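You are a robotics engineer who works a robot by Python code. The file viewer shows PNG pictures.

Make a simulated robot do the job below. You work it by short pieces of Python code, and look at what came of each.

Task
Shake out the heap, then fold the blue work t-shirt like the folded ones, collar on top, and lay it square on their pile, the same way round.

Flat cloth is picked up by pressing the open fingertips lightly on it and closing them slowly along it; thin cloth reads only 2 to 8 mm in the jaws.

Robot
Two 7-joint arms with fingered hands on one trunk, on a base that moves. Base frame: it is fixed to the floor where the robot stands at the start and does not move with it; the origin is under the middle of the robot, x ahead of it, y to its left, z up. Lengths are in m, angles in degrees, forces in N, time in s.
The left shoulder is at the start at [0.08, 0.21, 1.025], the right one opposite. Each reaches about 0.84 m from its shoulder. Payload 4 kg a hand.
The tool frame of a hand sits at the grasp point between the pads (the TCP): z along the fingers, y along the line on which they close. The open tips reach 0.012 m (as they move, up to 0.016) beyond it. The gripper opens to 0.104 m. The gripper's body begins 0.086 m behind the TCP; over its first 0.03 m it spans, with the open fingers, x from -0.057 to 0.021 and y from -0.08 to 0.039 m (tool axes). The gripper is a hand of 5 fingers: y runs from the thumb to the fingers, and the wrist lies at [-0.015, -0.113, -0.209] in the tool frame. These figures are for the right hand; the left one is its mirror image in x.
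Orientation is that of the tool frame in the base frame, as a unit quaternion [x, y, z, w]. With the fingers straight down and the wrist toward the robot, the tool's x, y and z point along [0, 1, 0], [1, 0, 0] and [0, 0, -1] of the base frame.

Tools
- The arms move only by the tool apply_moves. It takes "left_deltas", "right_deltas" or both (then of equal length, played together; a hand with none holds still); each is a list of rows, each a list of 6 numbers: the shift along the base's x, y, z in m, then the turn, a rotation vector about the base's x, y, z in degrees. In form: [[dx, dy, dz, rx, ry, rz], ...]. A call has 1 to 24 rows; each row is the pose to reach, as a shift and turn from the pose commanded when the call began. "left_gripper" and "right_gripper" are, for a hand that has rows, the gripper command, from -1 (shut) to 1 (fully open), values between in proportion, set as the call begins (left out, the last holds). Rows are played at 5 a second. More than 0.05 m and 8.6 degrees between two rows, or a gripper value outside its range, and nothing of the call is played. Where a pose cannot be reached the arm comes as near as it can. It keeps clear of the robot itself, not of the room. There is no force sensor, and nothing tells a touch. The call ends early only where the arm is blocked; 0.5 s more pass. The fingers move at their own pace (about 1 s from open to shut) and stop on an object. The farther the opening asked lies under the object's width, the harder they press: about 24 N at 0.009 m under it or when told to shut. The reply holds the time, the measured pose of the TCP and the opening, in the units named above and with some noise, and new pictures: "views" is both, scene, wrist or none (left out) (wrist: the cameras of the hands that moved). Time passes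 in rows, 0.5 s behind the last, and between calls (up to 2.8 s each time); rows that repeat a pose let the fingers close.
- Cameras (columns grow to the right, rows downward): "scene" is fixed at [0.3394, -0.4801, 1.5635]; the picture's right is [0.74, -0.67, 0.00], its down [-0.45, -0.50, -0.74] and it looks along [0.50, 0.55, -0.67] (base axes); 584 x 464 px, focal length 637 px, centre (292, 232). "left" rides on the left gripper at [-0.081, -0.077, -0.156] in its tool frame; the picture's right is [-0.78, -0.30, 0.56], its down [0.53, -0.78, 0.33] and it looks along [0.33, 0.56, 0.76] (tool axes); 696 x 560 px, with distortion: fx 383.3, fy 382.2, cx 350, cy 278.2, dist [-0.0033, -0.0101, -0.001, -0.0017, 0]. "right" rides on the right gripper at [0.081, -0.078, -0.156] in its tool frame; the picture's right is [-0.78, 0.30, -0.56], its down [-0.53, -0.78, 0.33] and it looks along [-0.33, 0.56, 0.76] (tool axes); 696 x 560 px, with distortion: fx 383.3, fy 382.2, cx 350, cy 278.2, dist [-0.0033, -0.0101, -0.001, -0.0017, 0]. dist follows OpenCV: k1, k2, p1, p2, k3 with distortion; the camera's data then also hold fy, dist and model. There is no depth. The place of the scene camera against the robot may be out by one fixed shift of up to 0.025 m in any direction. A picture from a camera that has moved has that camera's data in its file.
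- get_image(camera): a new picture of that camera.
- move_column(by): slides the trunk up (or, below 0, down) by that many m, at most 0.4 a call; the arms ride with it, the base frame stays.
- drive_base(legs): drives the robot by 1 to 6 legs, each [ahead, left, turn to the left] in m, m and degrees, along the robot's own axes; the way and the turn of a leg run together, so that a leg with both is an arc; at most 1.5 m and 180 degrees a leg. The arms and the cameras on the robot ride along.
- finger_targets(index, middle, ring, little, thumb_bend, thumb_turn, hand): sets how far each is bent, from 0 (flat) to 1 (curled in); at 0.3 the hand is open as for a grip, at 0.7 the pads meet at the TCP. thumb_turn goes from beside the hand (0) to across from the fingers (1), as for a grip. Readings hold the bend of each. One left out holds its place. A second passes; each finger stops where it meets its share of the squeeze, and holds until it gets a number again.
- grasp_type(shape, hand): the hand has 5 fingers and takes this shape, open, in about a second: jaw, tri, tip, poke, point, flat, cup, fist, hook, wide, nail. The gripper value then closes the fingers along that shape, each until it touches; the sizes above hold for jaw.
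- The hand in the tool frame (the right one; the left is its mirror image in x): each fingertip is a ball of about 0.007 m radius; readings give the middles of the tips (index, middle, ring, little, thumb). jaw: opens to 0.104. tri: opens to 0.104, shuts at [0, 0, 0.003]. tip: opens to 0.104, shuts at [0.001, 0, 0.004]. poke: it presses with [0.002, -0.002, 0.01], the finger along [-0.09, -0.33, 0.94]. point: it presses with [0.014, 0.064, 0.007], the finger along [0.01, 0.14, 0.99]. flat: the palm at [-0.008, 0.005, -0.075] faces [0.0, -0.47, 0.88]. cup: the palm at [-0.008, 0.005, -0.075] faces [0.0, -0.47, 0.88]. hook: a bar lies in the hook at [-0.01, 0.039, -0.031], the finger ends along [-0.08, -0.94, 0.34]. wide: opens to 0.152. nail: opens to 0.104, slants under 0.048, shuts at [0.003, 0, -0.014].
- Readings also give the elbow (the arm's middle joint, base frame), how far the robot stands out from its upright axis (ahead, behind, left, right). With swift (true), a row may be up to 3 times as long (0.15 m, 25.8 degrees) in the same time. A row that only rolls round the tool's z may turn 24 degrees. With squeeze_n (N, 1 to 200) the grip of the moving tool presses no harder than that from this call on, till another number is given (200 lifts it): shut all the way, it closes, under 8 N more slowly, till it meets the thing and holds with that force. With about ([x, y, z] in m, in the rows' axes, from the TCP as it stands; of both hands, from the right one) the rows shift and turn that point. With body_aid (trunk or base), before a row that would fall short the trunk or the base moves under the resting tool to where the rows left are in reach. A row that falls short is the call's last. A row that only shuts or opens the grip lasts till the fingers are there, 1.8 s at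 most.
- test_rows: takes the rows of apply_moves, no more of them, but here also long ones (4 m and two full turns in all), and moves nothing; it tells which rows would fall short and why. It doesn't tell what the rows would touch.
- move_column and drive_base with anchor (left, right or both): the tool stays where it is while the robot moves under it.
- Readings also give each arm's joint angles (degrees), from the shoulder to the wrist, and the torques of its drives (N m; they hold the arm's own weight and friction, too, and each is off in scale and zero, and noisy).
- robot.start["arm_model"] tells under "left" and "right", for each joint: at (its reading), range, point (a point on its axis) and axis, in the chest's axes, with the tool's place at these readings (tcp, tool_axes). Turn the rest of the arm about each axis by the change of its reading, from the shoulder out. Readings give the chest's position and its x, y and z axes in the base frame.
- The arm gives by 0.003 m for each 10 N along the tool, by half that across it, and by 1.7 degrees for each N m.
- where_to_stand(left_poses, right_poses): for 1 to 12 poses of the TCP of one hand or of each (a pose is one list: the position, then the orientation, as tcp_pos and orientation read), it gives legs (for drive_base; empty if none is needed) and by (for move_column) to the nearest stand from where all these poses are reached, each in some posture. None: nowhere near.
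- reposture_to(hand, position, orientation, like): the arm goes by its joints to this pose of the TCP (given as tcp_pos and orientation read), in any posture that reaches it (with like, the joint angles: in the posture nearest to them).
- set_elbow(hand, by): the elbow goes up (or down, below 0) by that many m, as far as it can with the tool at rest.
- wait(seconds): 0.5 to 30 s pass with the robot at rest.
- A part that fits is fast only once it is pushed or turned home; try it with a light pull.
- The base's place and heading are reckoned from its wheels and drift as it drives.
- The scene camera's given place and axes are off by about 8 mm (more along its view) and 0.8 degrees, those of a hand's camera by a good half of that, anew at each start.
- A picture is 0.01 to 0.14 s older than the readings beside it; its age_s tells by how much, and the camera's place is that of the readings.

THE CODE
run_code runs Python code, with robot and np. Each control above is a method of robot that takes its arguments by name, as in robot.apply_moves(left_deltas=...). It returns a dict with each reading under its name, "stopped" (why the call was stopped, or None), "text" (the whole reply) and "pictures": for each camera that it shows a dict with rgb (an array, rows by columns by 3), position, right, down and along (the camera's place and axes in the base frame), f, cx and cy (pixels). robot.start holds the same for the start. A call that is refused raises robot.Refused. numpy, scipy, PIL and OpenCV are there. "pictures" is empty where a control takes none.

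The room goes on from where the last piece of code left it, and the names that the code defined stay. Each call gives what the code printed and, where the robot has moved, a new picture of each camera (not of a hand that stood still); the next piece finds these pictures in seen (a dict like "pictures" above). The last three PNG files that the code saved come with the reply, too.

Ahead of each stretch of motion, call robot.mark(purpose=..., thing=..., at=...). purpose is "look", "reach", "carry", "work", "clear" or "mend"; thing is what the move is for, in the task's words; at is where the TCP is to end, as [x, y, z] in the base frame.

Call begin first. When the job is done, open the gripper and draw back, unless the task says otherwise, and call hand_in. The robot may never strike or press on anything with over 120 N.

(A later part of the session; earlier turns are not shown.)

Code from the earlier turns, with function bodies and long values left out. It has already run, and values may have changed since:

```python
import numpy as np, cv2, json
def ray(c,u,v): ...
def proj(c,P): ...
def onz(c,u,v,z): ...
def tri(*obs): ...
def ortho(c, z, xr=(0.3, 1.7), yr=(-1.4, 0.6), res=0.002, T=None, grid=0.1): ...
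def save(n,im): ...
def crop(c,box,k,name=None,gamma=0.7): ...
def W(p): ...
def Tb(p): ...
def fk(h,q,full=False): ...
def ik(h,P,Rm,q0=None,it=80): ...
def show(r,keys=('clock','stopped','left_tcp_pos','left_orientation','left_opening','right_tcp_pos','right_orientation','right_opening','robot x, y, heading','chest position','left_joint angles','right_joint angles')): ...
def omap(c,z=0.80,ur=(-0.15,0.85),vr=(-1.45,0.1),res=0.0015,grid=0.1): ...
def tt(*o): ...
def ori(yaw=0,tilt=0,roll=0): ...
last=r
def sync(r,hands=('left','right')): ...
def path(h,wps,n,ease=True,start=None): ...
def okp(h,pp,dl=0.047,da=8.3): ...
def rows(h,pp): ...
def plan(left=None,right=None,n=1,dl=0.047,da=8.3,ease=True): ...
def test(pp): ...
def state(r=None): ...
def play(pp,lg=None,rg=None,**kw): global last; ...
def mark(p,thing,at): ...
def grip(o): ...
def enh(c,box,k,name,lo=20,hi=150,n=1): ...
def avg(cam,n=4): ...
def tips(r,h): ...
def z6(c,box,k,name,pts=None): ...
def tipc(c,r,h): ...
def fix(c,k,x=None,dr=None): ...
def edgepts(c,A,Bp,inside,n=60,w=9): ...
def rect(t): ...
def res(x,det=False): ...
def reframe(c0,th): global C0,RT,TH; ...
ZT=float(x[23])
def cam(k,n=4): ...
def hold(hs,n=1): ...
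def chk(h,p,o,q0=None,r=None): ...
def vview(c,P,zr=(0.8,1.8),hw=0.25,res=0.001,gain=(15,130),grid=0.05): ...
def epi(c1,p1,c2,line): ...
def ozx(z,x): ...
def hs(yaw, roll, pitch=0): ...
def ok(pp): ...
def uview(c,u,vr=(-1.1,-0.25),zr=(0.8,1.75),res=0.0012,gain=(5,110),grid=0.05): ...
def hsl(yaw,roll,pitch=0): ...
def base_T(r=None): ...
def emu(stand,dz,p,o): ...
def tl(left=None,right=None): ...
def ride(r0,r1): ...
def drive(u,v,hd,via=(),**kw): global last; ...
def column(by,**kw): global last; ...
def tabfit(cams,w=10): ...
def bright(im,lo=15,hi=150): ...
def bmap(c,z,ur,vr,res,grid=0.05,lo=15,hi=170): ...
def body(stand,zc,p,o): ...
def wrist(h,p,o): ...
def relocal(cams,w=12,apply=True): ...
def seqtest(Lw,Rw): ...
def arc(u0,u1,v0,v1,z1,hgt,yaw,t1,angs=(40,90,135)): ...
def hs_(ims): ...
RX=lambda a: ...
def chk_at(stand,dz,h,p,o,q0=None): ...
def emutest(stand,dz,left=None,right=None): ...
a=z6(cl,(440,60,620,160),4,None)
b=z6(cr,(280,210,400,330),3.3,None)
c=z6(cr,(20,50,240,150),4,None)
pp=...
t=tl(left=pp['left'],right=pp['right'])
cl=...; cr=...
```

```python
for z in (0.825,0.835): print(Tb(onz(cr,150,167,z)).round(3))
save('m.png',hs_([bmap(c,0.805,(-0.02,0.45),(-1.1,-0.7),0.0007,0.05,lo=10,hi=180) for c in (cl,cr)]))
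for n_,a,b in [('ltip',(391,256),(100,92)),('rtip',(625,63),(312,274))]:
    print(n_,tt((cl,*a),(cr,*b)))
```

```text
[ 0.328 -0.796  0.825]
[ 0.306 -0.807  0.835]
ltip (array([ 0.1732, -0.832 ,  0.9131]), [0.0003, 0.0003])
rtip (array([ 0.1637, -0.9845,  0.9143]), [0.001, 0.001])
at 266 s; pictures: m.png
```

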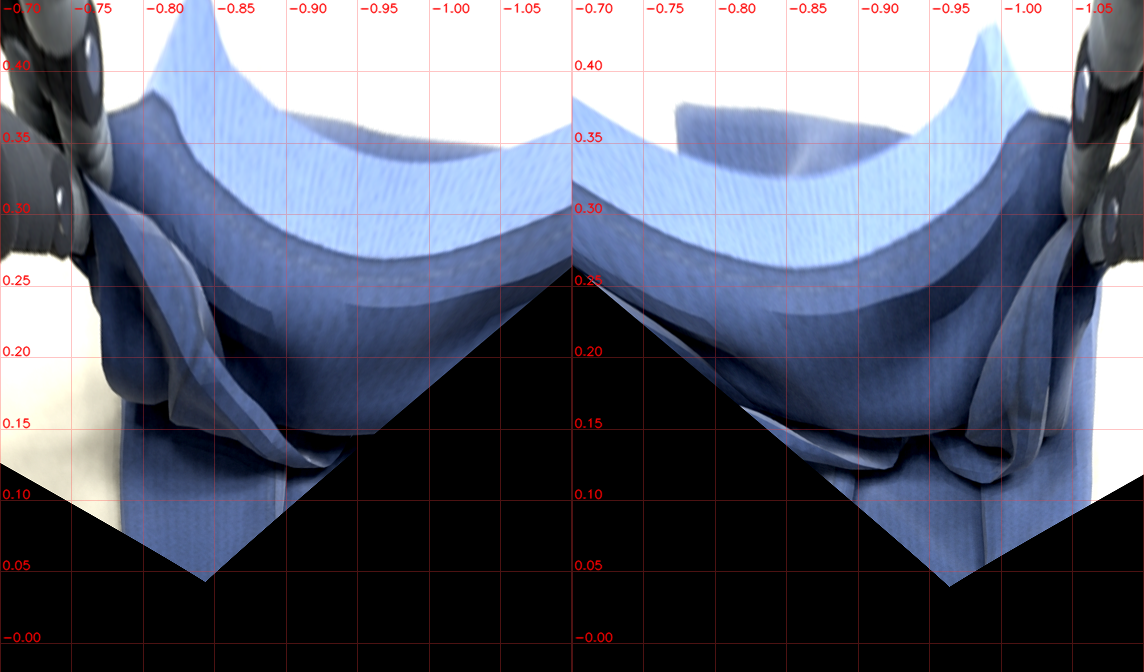

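```python
pp=plan(left=[([0.20,-0.798,0.995],ori(-15,33),0.5),([0.285,-0.805,1.08],ori(-15,30),1)],right=[([0.20,-1.034,0.995],ori(15,33),0.5),([0.285,-1.043,1.08],ori(15,30),1)],n=8)
t=tl(left=pp['left'],right=pp['right']);print(len(pp['left']),t)
if 'every row' in t:
    play(pp);state()
    u0,v0,h0=base_T()
    drive(u0-0.10,v0,h0);state();print(last['left_fingertips'],last['right_fingertips'])
    cr=cam('right',4);cl=cam('left',4)
    enh(cr,(0,0,696,560),1.5,'r.png',hi=200);enh(cl,(0,0,696,560),1.5,'l.png',hi=200)
```

```text
8 every row is in reach
left tcp [ 0.2858 -0.8046  1.0796] cmd [ 0.285 -0.805  1.08 ] open 0.0 q [-45.5, 40.4, 42.9, 117.7, -5.4, -82.5, -25.5]
right tcp [ 0.2862 -1.0428  1.0788] cmd [ 0.285 -1.043  1.08 ] open 0.0 q [22.8, 34.0, -26.7, 119.2, 19.1, -80.4, 4.7]
chest [-0.2568 -0.9029  1.2012] clock 268.7 stopped None
base [-0.363 -0.903  0.706] None
left tcp [ 0.1856 -0.8042  1.0793] cmd [ 0.1856 -0.8042  1.0793] open 0.0 q [-45.5, 40.4, 42.9, 117.6, -5.4, -82.5, -25.5]
right tcp [ 0.1862 -1.0426  1.0785] cmd [ 0.1862 -1.0426  1.0785] open 0.0 q [22.8, 33.9, -26.6, 119.1, 19.3, -80.3, 4.8]
chest [-0.3573 -0.9033  1.2012] clock 270.5 stopped None
[[-0.0063, 0.0008, 0.0046], [0.0078, -0.0011, 0.004], [0.0269, 0.0, -0.0001], [0.0435, 0.0012, -0.0127], [-0.0002, -0.0084, 0.0024]] [[0.0066, 0.0027, 0.0043], [-0.0133, 0.0023, 0.0039], [-0.0288, -0.0011, 0.0001], [-0.043, 0.0014, -0.0126], [-0.0007, -0.006, 0.002]]
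at 271 s; pictures: scene, right, left, r.png, l.png
```

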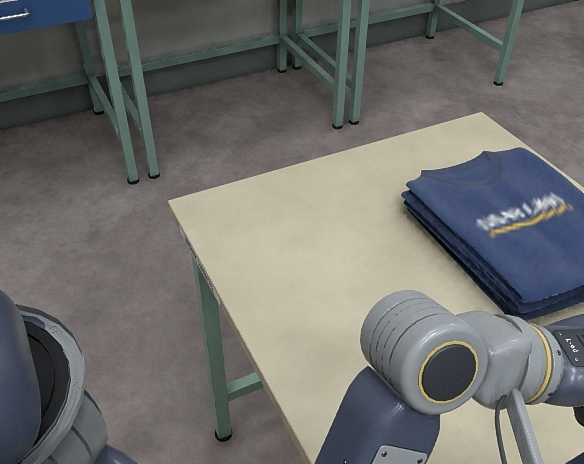

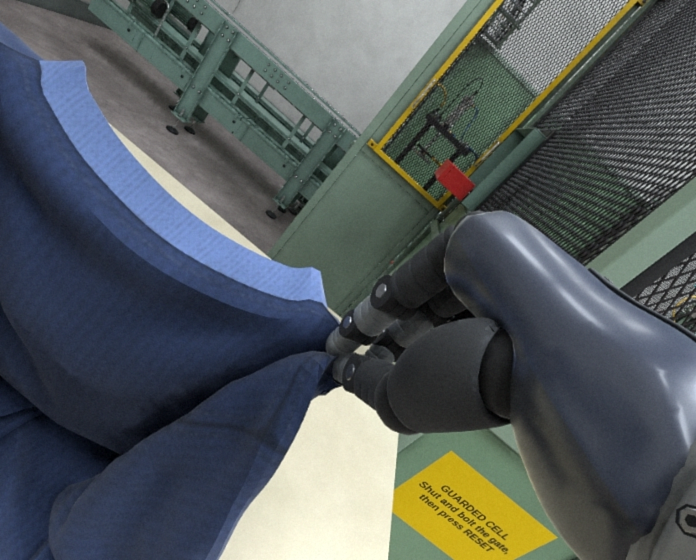

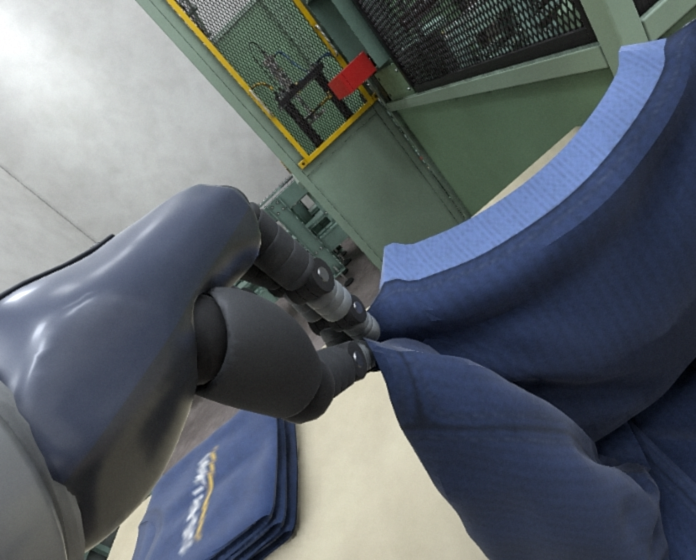

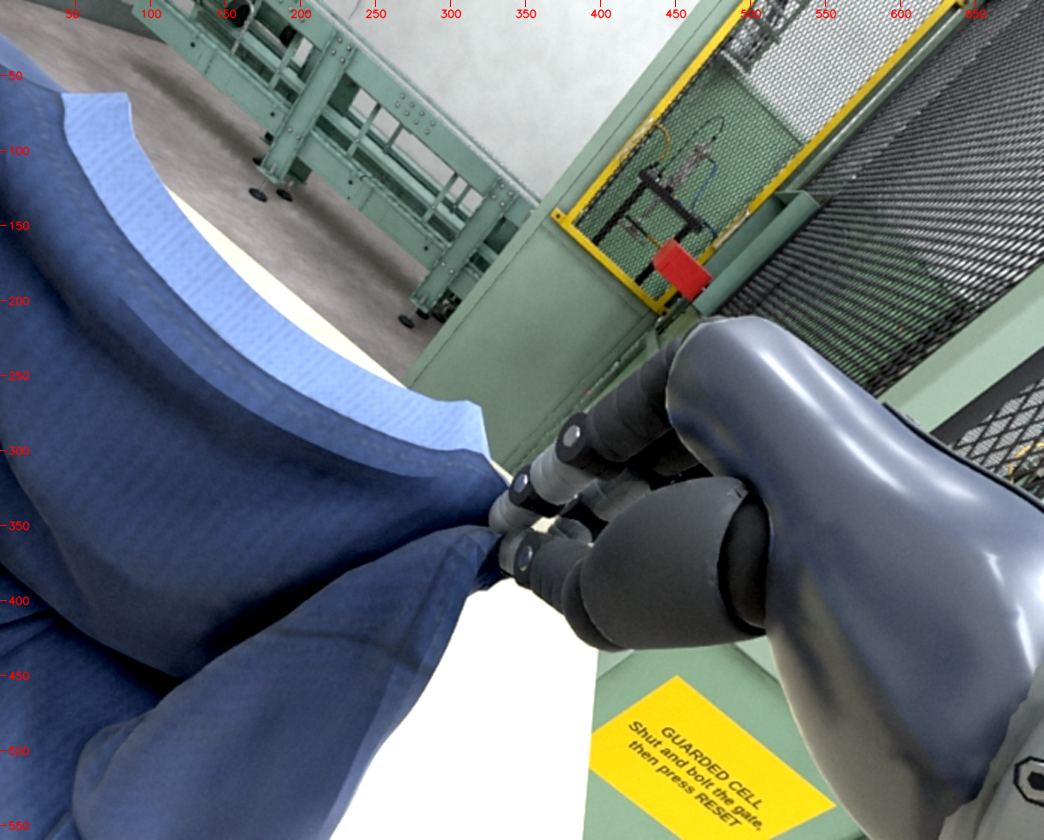

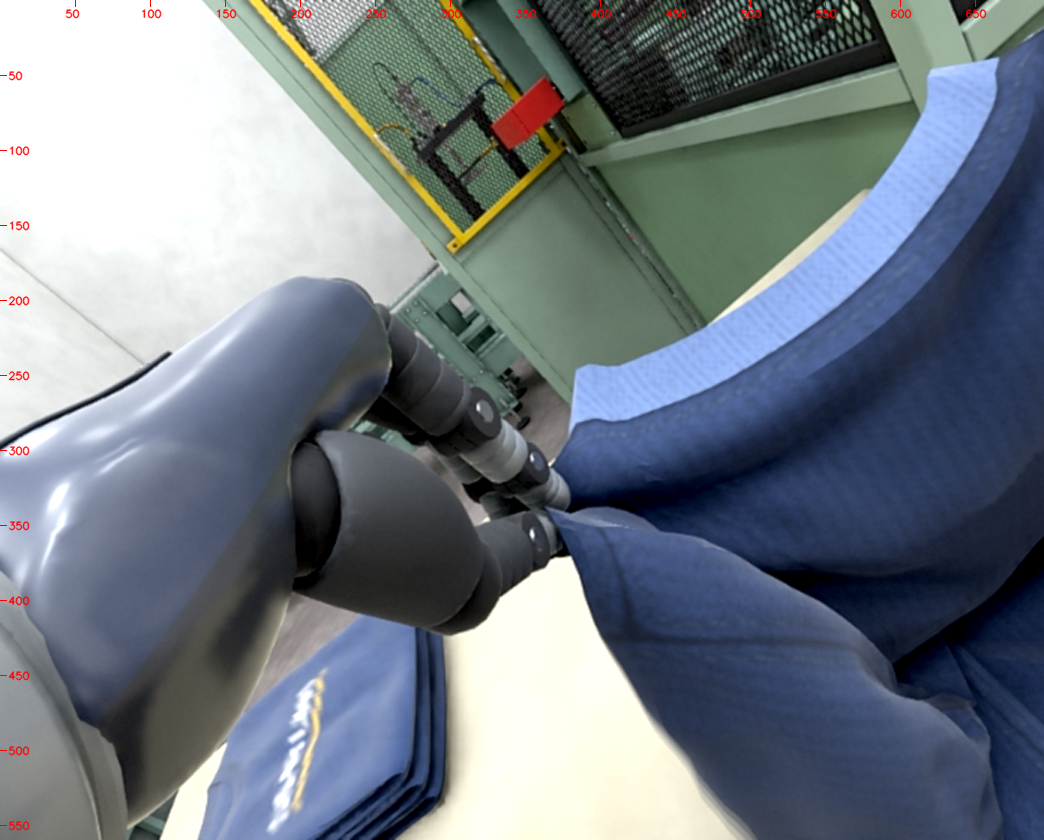

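```python
mark('work','top half of the blue work t-shirt',[-0.03,-0.795,0.835])
pp=plan(left=[([0.105,-0.802,0.99],ori(-15,33),0.5),([0.025,-0.799,0.90],ori(-15,36),1)],right=[([0.105,-1.041,0.99],ori(15,33),0.5),([0.025,-1.039,0.90],ori(15,36),1)],n=10)
t=tl(left=pp['left'],right=pp['right']);print(len(pp['left']),t)
if 'every row' in t:
    play(pp);state();print(last['left_fingertips'],last['right_fingertips'])
    cr=cam('right',6);cl=cam('left',6)
    enh(cr,(0,0,696,560),1.5,'r.png',hi=200);enh(cl,(0,0,696,560),1.5,'l.png',hi=200)
    save('m.png',hs_([bmap(c,0.803,(-0.08,0.35),(-1.12,-0.72),0.0007,0.05,lo=10,hi=180) for c in (cl,cr)]))
```

```text
10 every row is in reach
left tcp [ 0.024  -0.7994  0.9013] cmd [ 0.025 -0.799  0.9  ] open 0.0 q [-43.6, -36.7, 11.8, 128.2, -36.9, -26.5, 46.4]
right tcp [ 0.0239 -1.0386  0.9015] cmd [ 0.025 -1.039  0.9  ] open 0.0 q [15.7, -39.1, -8.2, 129.4, 47.0, -29.3, -56.0]
chest [-0.3594 -0.9021  1.2017] clock 274.0 stopped None
[[-0.0063, 0.0008, 0.0046], [0.0081, -0.0001, 0.0043], [0.0269, 0.0, -0.0001], [0.0435, 0.0012, -0.0127], [-0.0002, -0.0084, 0.0024]] [[0.0066, 0.0027, 0.0043], [-0.0132, 0.0011, 0.0045], [-0.0288, -0.0011, 0.0001], [-0.043, 0.0014, -0.0126], [-0.0007, -0.006, 0.002]]
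at 274 s; pictures: scene, right, left, r.png, l.png, m.png
```

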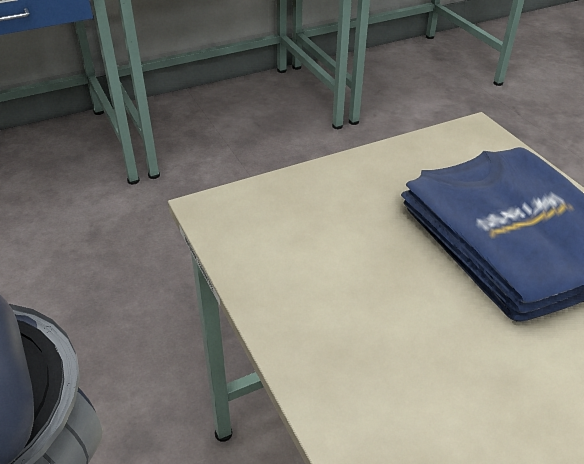

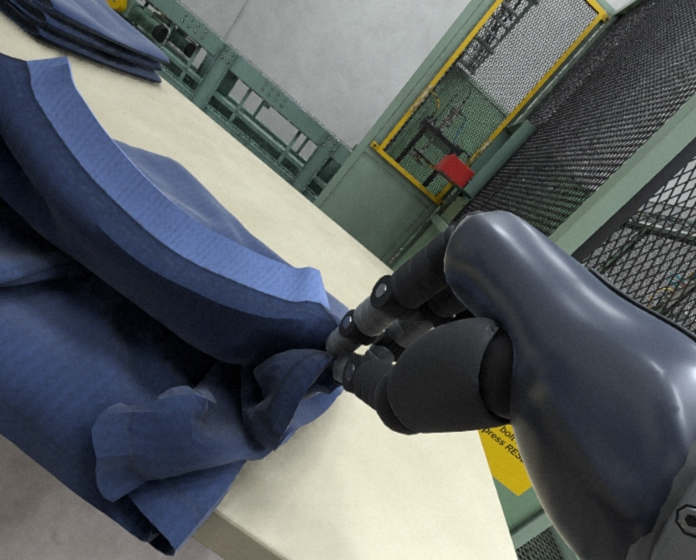

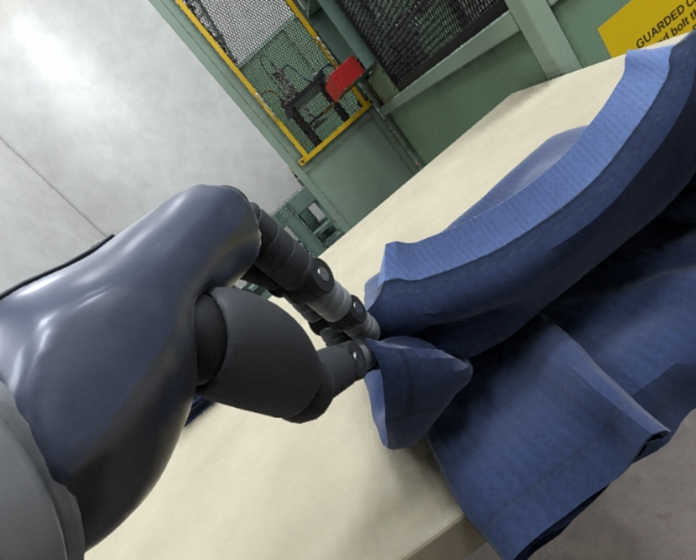

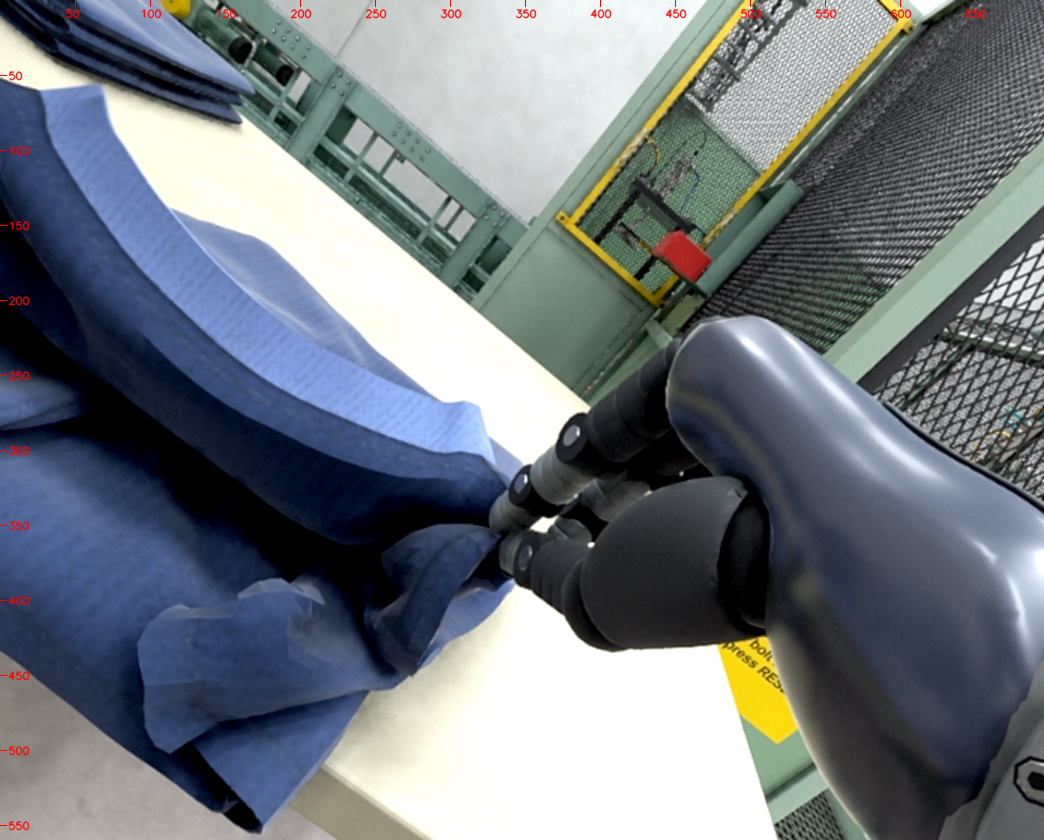

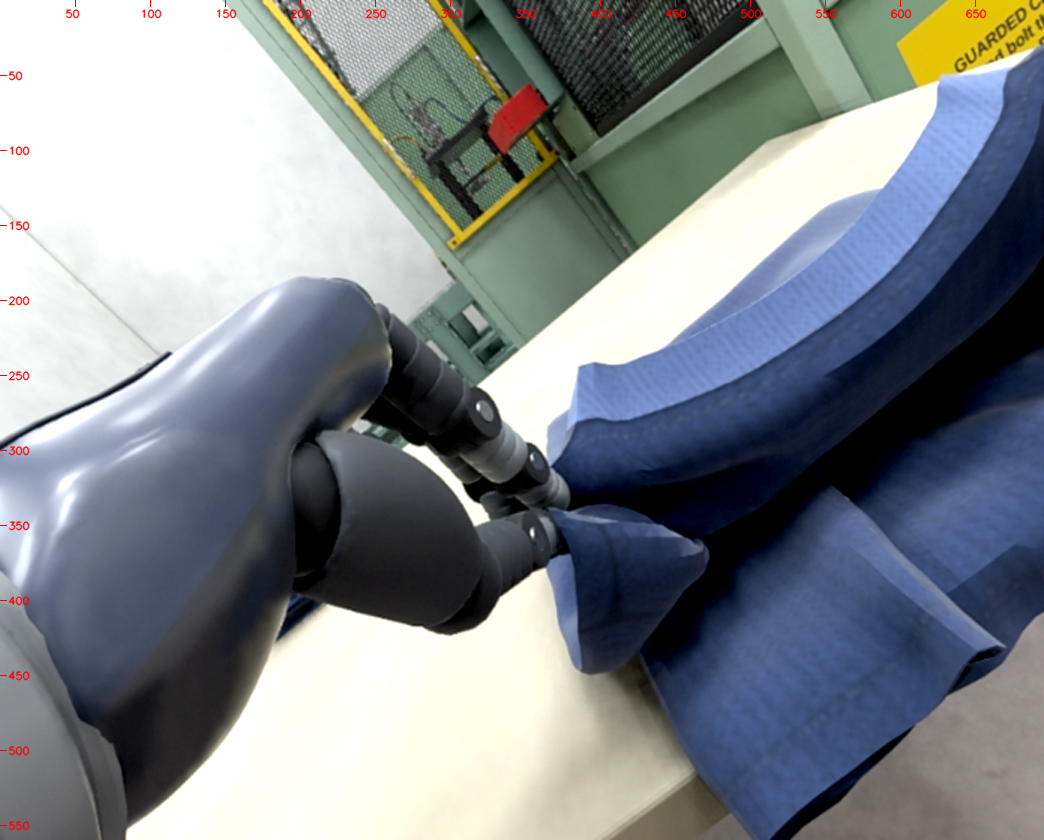

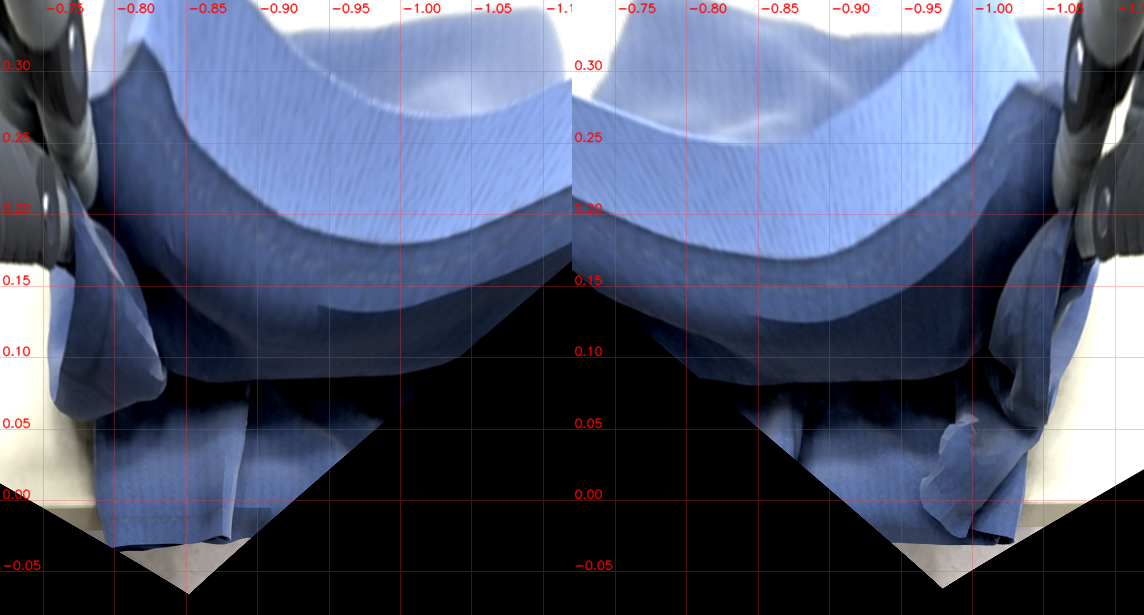

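```python
pp=plan(left=[([-0.008,-0.797,0.872],ori(-15,46),0.5),([-0.032,-0.795,0.838],ori(-15,58),1)],right=[([-0.008,-1.037,0.872],ori(15,46),0.5),([-0.032,-1.036,0.840],ori(15,58),1)],n=7)
t=tl(left=pp['left'],right=pp['right']);print(len(pp['left']),t)
if 'every row' in t:
    play(pp);state();print(last['left_fingertips'],last['right_fingertips'])
    cr=cam('right',6);cl=cam('left',6)
    enh(cr,(0,0,696,560),1.5,'r.png',hi=200,lo=5);enh(cl,(0,0,696,560),1.5,'l.png',hi=200,lo=5)
    print(Tb(cl['position']),Tb(cr['position']))
```

```text
7 every row is in reach
left tcp [-0.0331 -0.7958  0.8386] cmd [-0.032 -0.795  0.838] open 0.0 q [18.5, -48.2, -7.1, 101.2, -42.0, 48.0, 27.8]
right tcp [-0.0336 -1.0364  0.8411] cmd [-0.032 -1.036  0.84 ] open 0.0 q [-48.0, -49.1, 3.0, 102.3, 43.3, 50.1, -31.7]
chest [-0.36   -0.9033  1.2011] clock 277.9 stopped None
[[-0.0063, 0.0008, 0.0046], [0.0065, -0.0004, 0.0041], [0.0269, 0.0, -0.0001], [0.0435, 0.0012, -0.0127], [-0.0002, -0.0084, 0.0024]] [[0.0066, 0.0027, 0.0043], [-0.0132, 0.0011, 0.0045], [-0.0288, -0.0011, 0.0001], [-0.043, 0.0014, -0.0126], [-0.0007, -0.006, 0.002]]
[-0.2159 -0.8271  0.8507] [-0.2169 -0.9992  0.8582]
at 278 s; pictures: scene, right, left, r.png, l.png
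```

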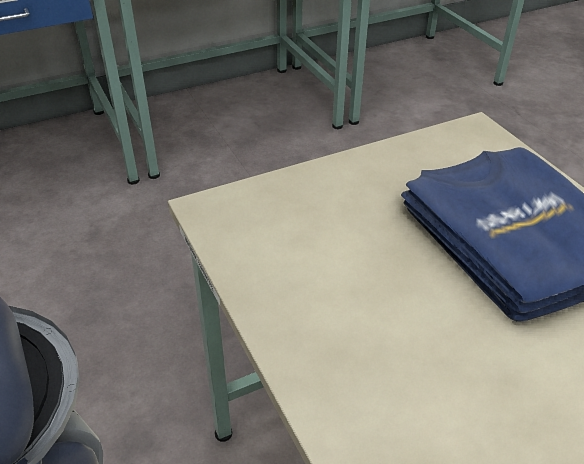

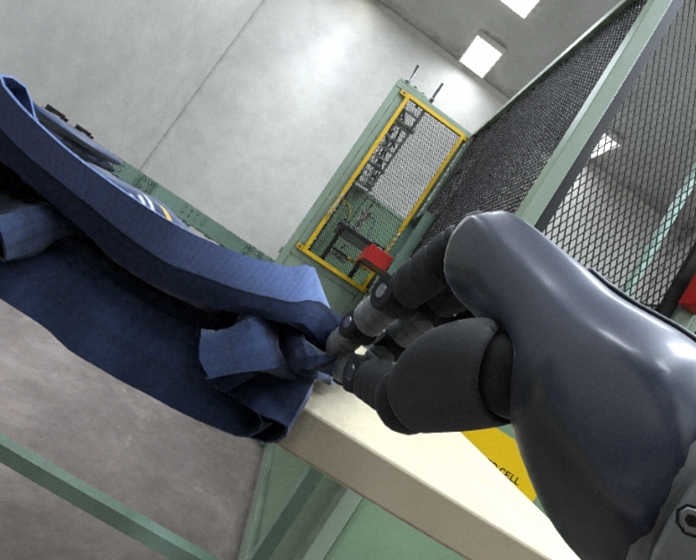

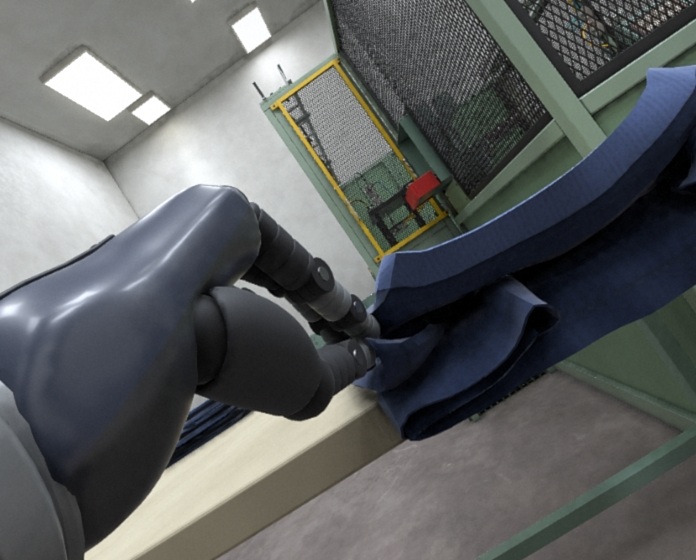

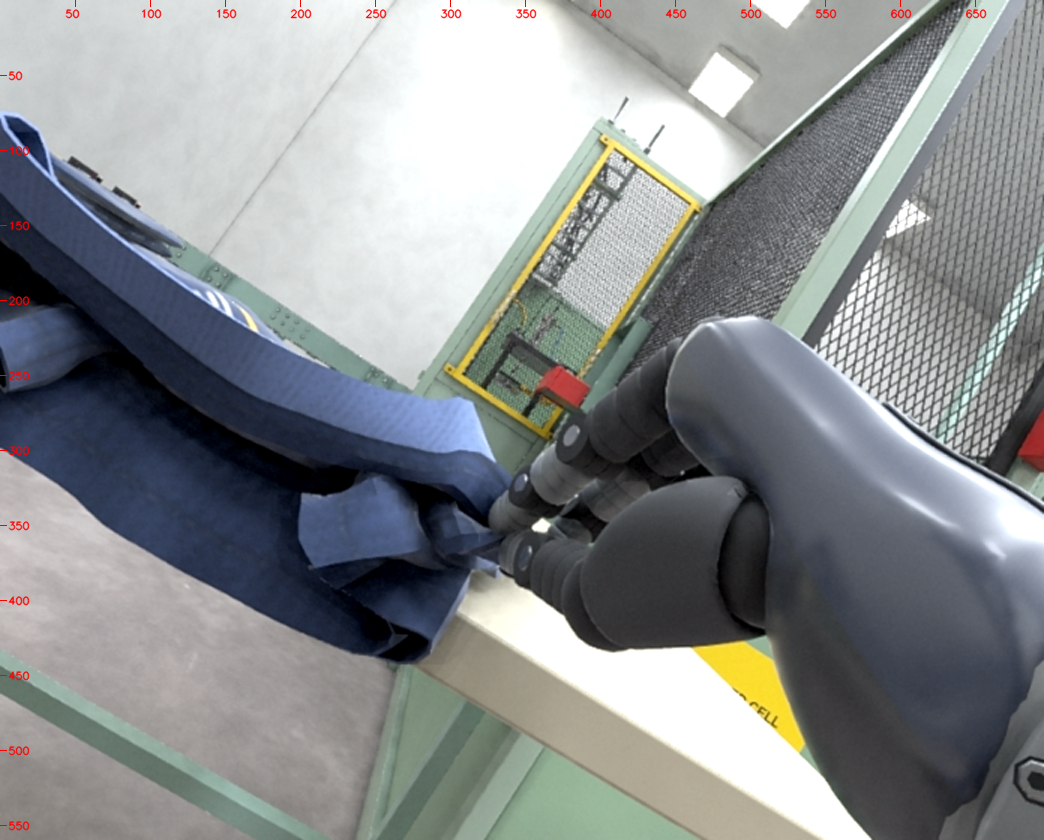

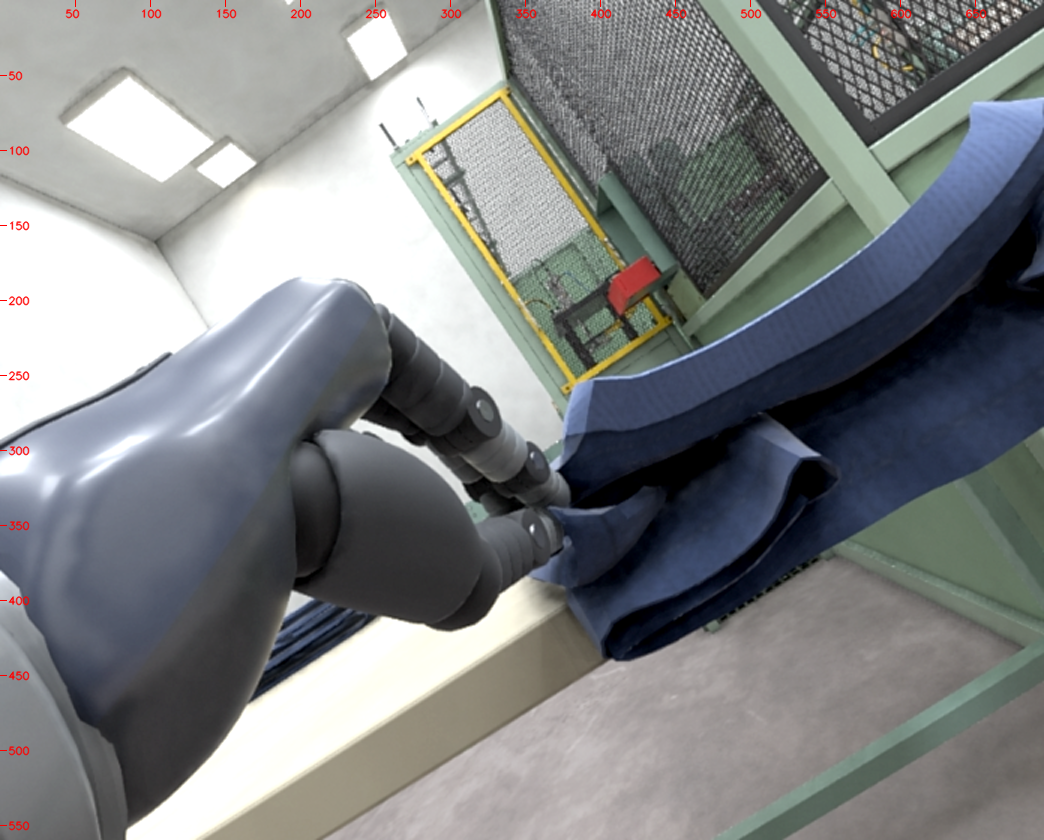

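```python
cr=cam('right',10);cl=cam('left',10)
ims=[uview(c,-0.025,(-1.09,-0.74),(0.75,0.89),0.00032,(5,120),0.02) for c in (cl,cr)]
save('m.png',np.vstack(ims))
for n_,a,b in [('ltip',(392,251),(5,76)),('rtip',(649,69),(312,267)),('flapL',(556,320),(4,260)),('crumple',(681,188),(200,355))]:
    print(n_,tt((cl,*a),(cr,*b)))
print(epi(cl,(600,338),cr,[(0,300),(50,330),(100,360),(200,412)]))
print(epi(cl,(650,314),cr,[(0,300),(50,330),(100,360),(200,412)]))
print(epi(cl,(690,291),cr,[(0,300),(50,330),(100,360),(200,412)]))
# table edge check
for c_,p in ((cl,(375,404)),(cl,(200,517)),(cr,(310,417)),(cr,(500,535))): print(Tb(onz(c_,*p,ZT)).round(3))
z6(cl,(330,240,600,460),4,'a.png');z6(cr,(150,240,400,460),4,'b.png')
```

```text
ltip (array([-0.0344, -0.8358,  0.8615]), [0.0014, 0.0014])
rtip (array([-0.0109, -0.9956,  0.8672]), [0.0006, 0.0006])
flapL (array([-0.0304, -0.8805,  0.7927]), [0.0014, 0.0014])
crumple (array([-0.0136, -0.9732,  0.8037]), [0.0063, 0.0063])
((array([-0.0333, -0.8909,  0.7773]), [0.0005, 0.0005]), array([  0., 300.]))
((array([-0.0033, -0.9288,  0.7635]), [0.0008, 0.0008]), array([ 96., 357.]))
((array([-0.0703, -0.9123,  0.7913]), [0.0016, 0.0016]), array([  0., 300.]))
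[ 0.004 -0.781  0.798]
[-0.    -0.657  0.798]
[-0.006 -1.04   0.798]
[-0.004 -1.173  0.798]
at 278 s; pictures: m.png, a.png, b.png
```

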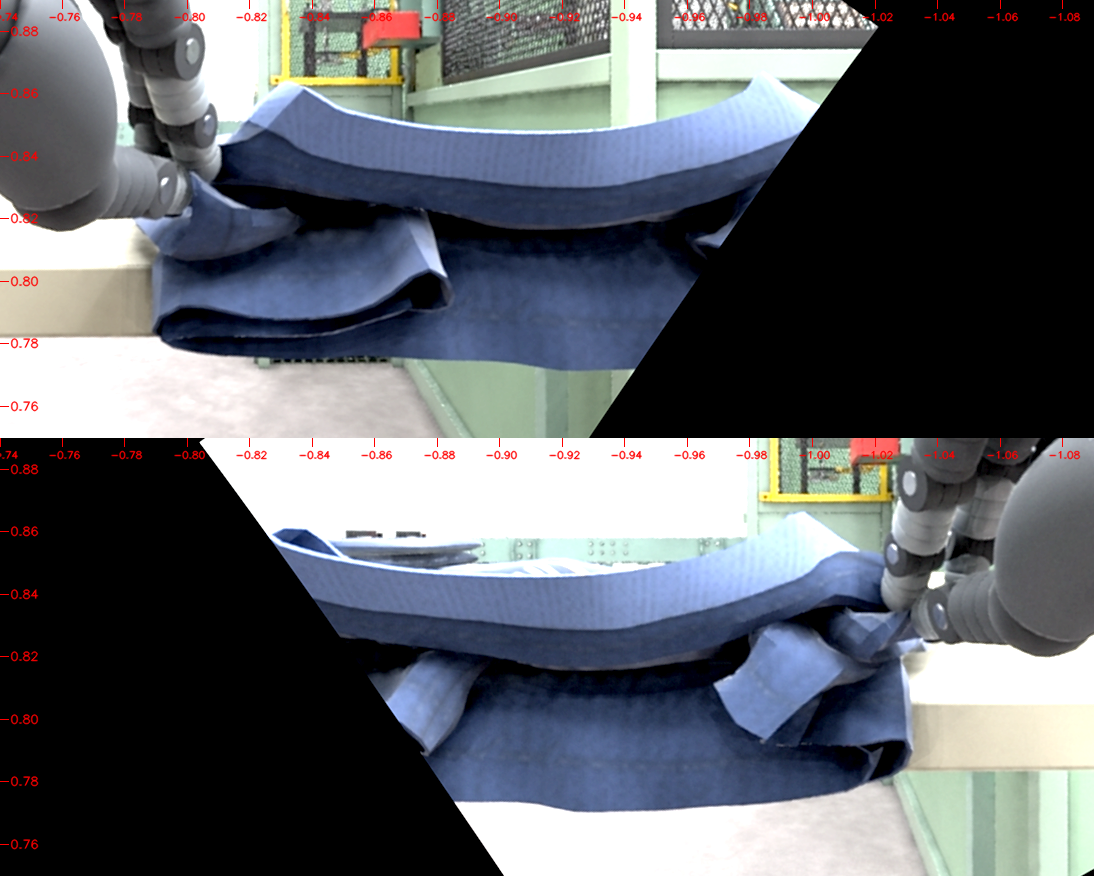

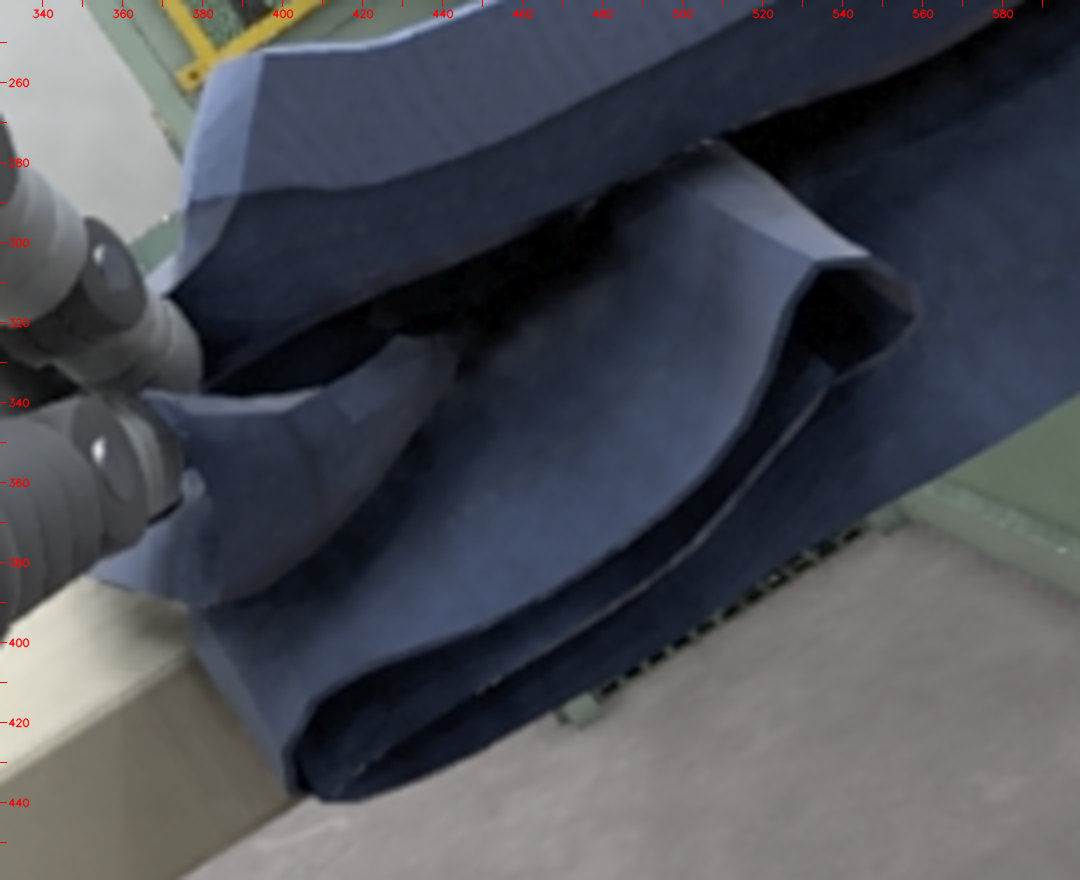

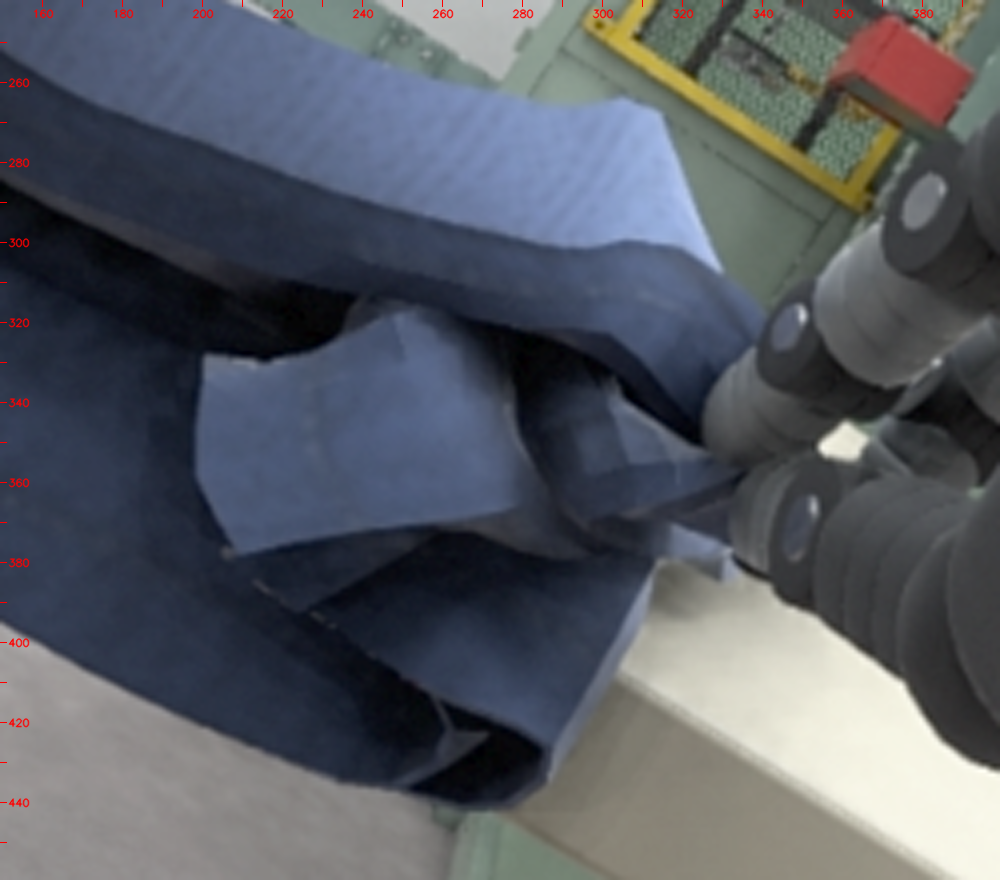

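```python
pp=plan(left=[([-0.047,-0.795,0.824],ori(-15,68))],right=[([-0.050,-1.035,0.826],ori(15,68))],n=3)
t=tl(left=pp['left']+[(np.array([-0.09,-0.805,0.795]),ori(-15,72))],right=pp['right']+[(np.array([-0.09,-1.025,0.795]),ori(15,72))]);print(t)
if 'every row' in t:
    play(pp)
    mark('clear','shoulders of the blue work t-shirt',[-0.09,-0.80,0.815])
    pp=plan(left=[([-0.052,-0.795,0.824],ori(-15,68),0.55),([-0.09,-0.80,0.815],ori(-15,70),1)],right=[([-0.055,-1.035,0.826],ori(15,68),0.55),([-0.09,-1.03,0.815],ori(15,70),1)],n=7,ease=False)
    play(pp,lg=grip(0.036),rg=grip(0.036));state()
    cr=cam('right',8);cl=cam('left',8)
    enh(cr,(0,0,696,560),1.5,'r.png',hi=200,lo=5);enh(cl,(0,0,696,560),1.5,'l.png',hi=200,lo=5)
    save('m.png',np.vstack([uview(c,-0.03,(-1.09,-0.74),(0.73,0.89),0.00032,(5,120),0.02) for c in (cl,cr)]))
    print(Tb(cl['position']),Tb(cr['position']))
```

```text
every row is in reach
left tcp [-0.0911 -0.801   0.8158] cmd [-0.09  -0.8    0.815] open 0.0362 q [16.8, -46.9, -4.5, 82.9, -30.3, 74.0, 15.0]
right tcp [-0.0912 -1.0296  0.816 ] cmd [-0.09  -1.03   0.815] open 0.0352 q [-46.4, -44.2, -6.6, 83.4, 34.4, 76.9, -26.2]
chest [-0.36   -0.9032  1.2012] clock 282.4 stopped None
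[-0.2727 -0.8321  0.7925] [-0.2748 -0.9921  0.7983]
at 283 s; pictures: scene, right, left, r.png, l.png, m.png
```

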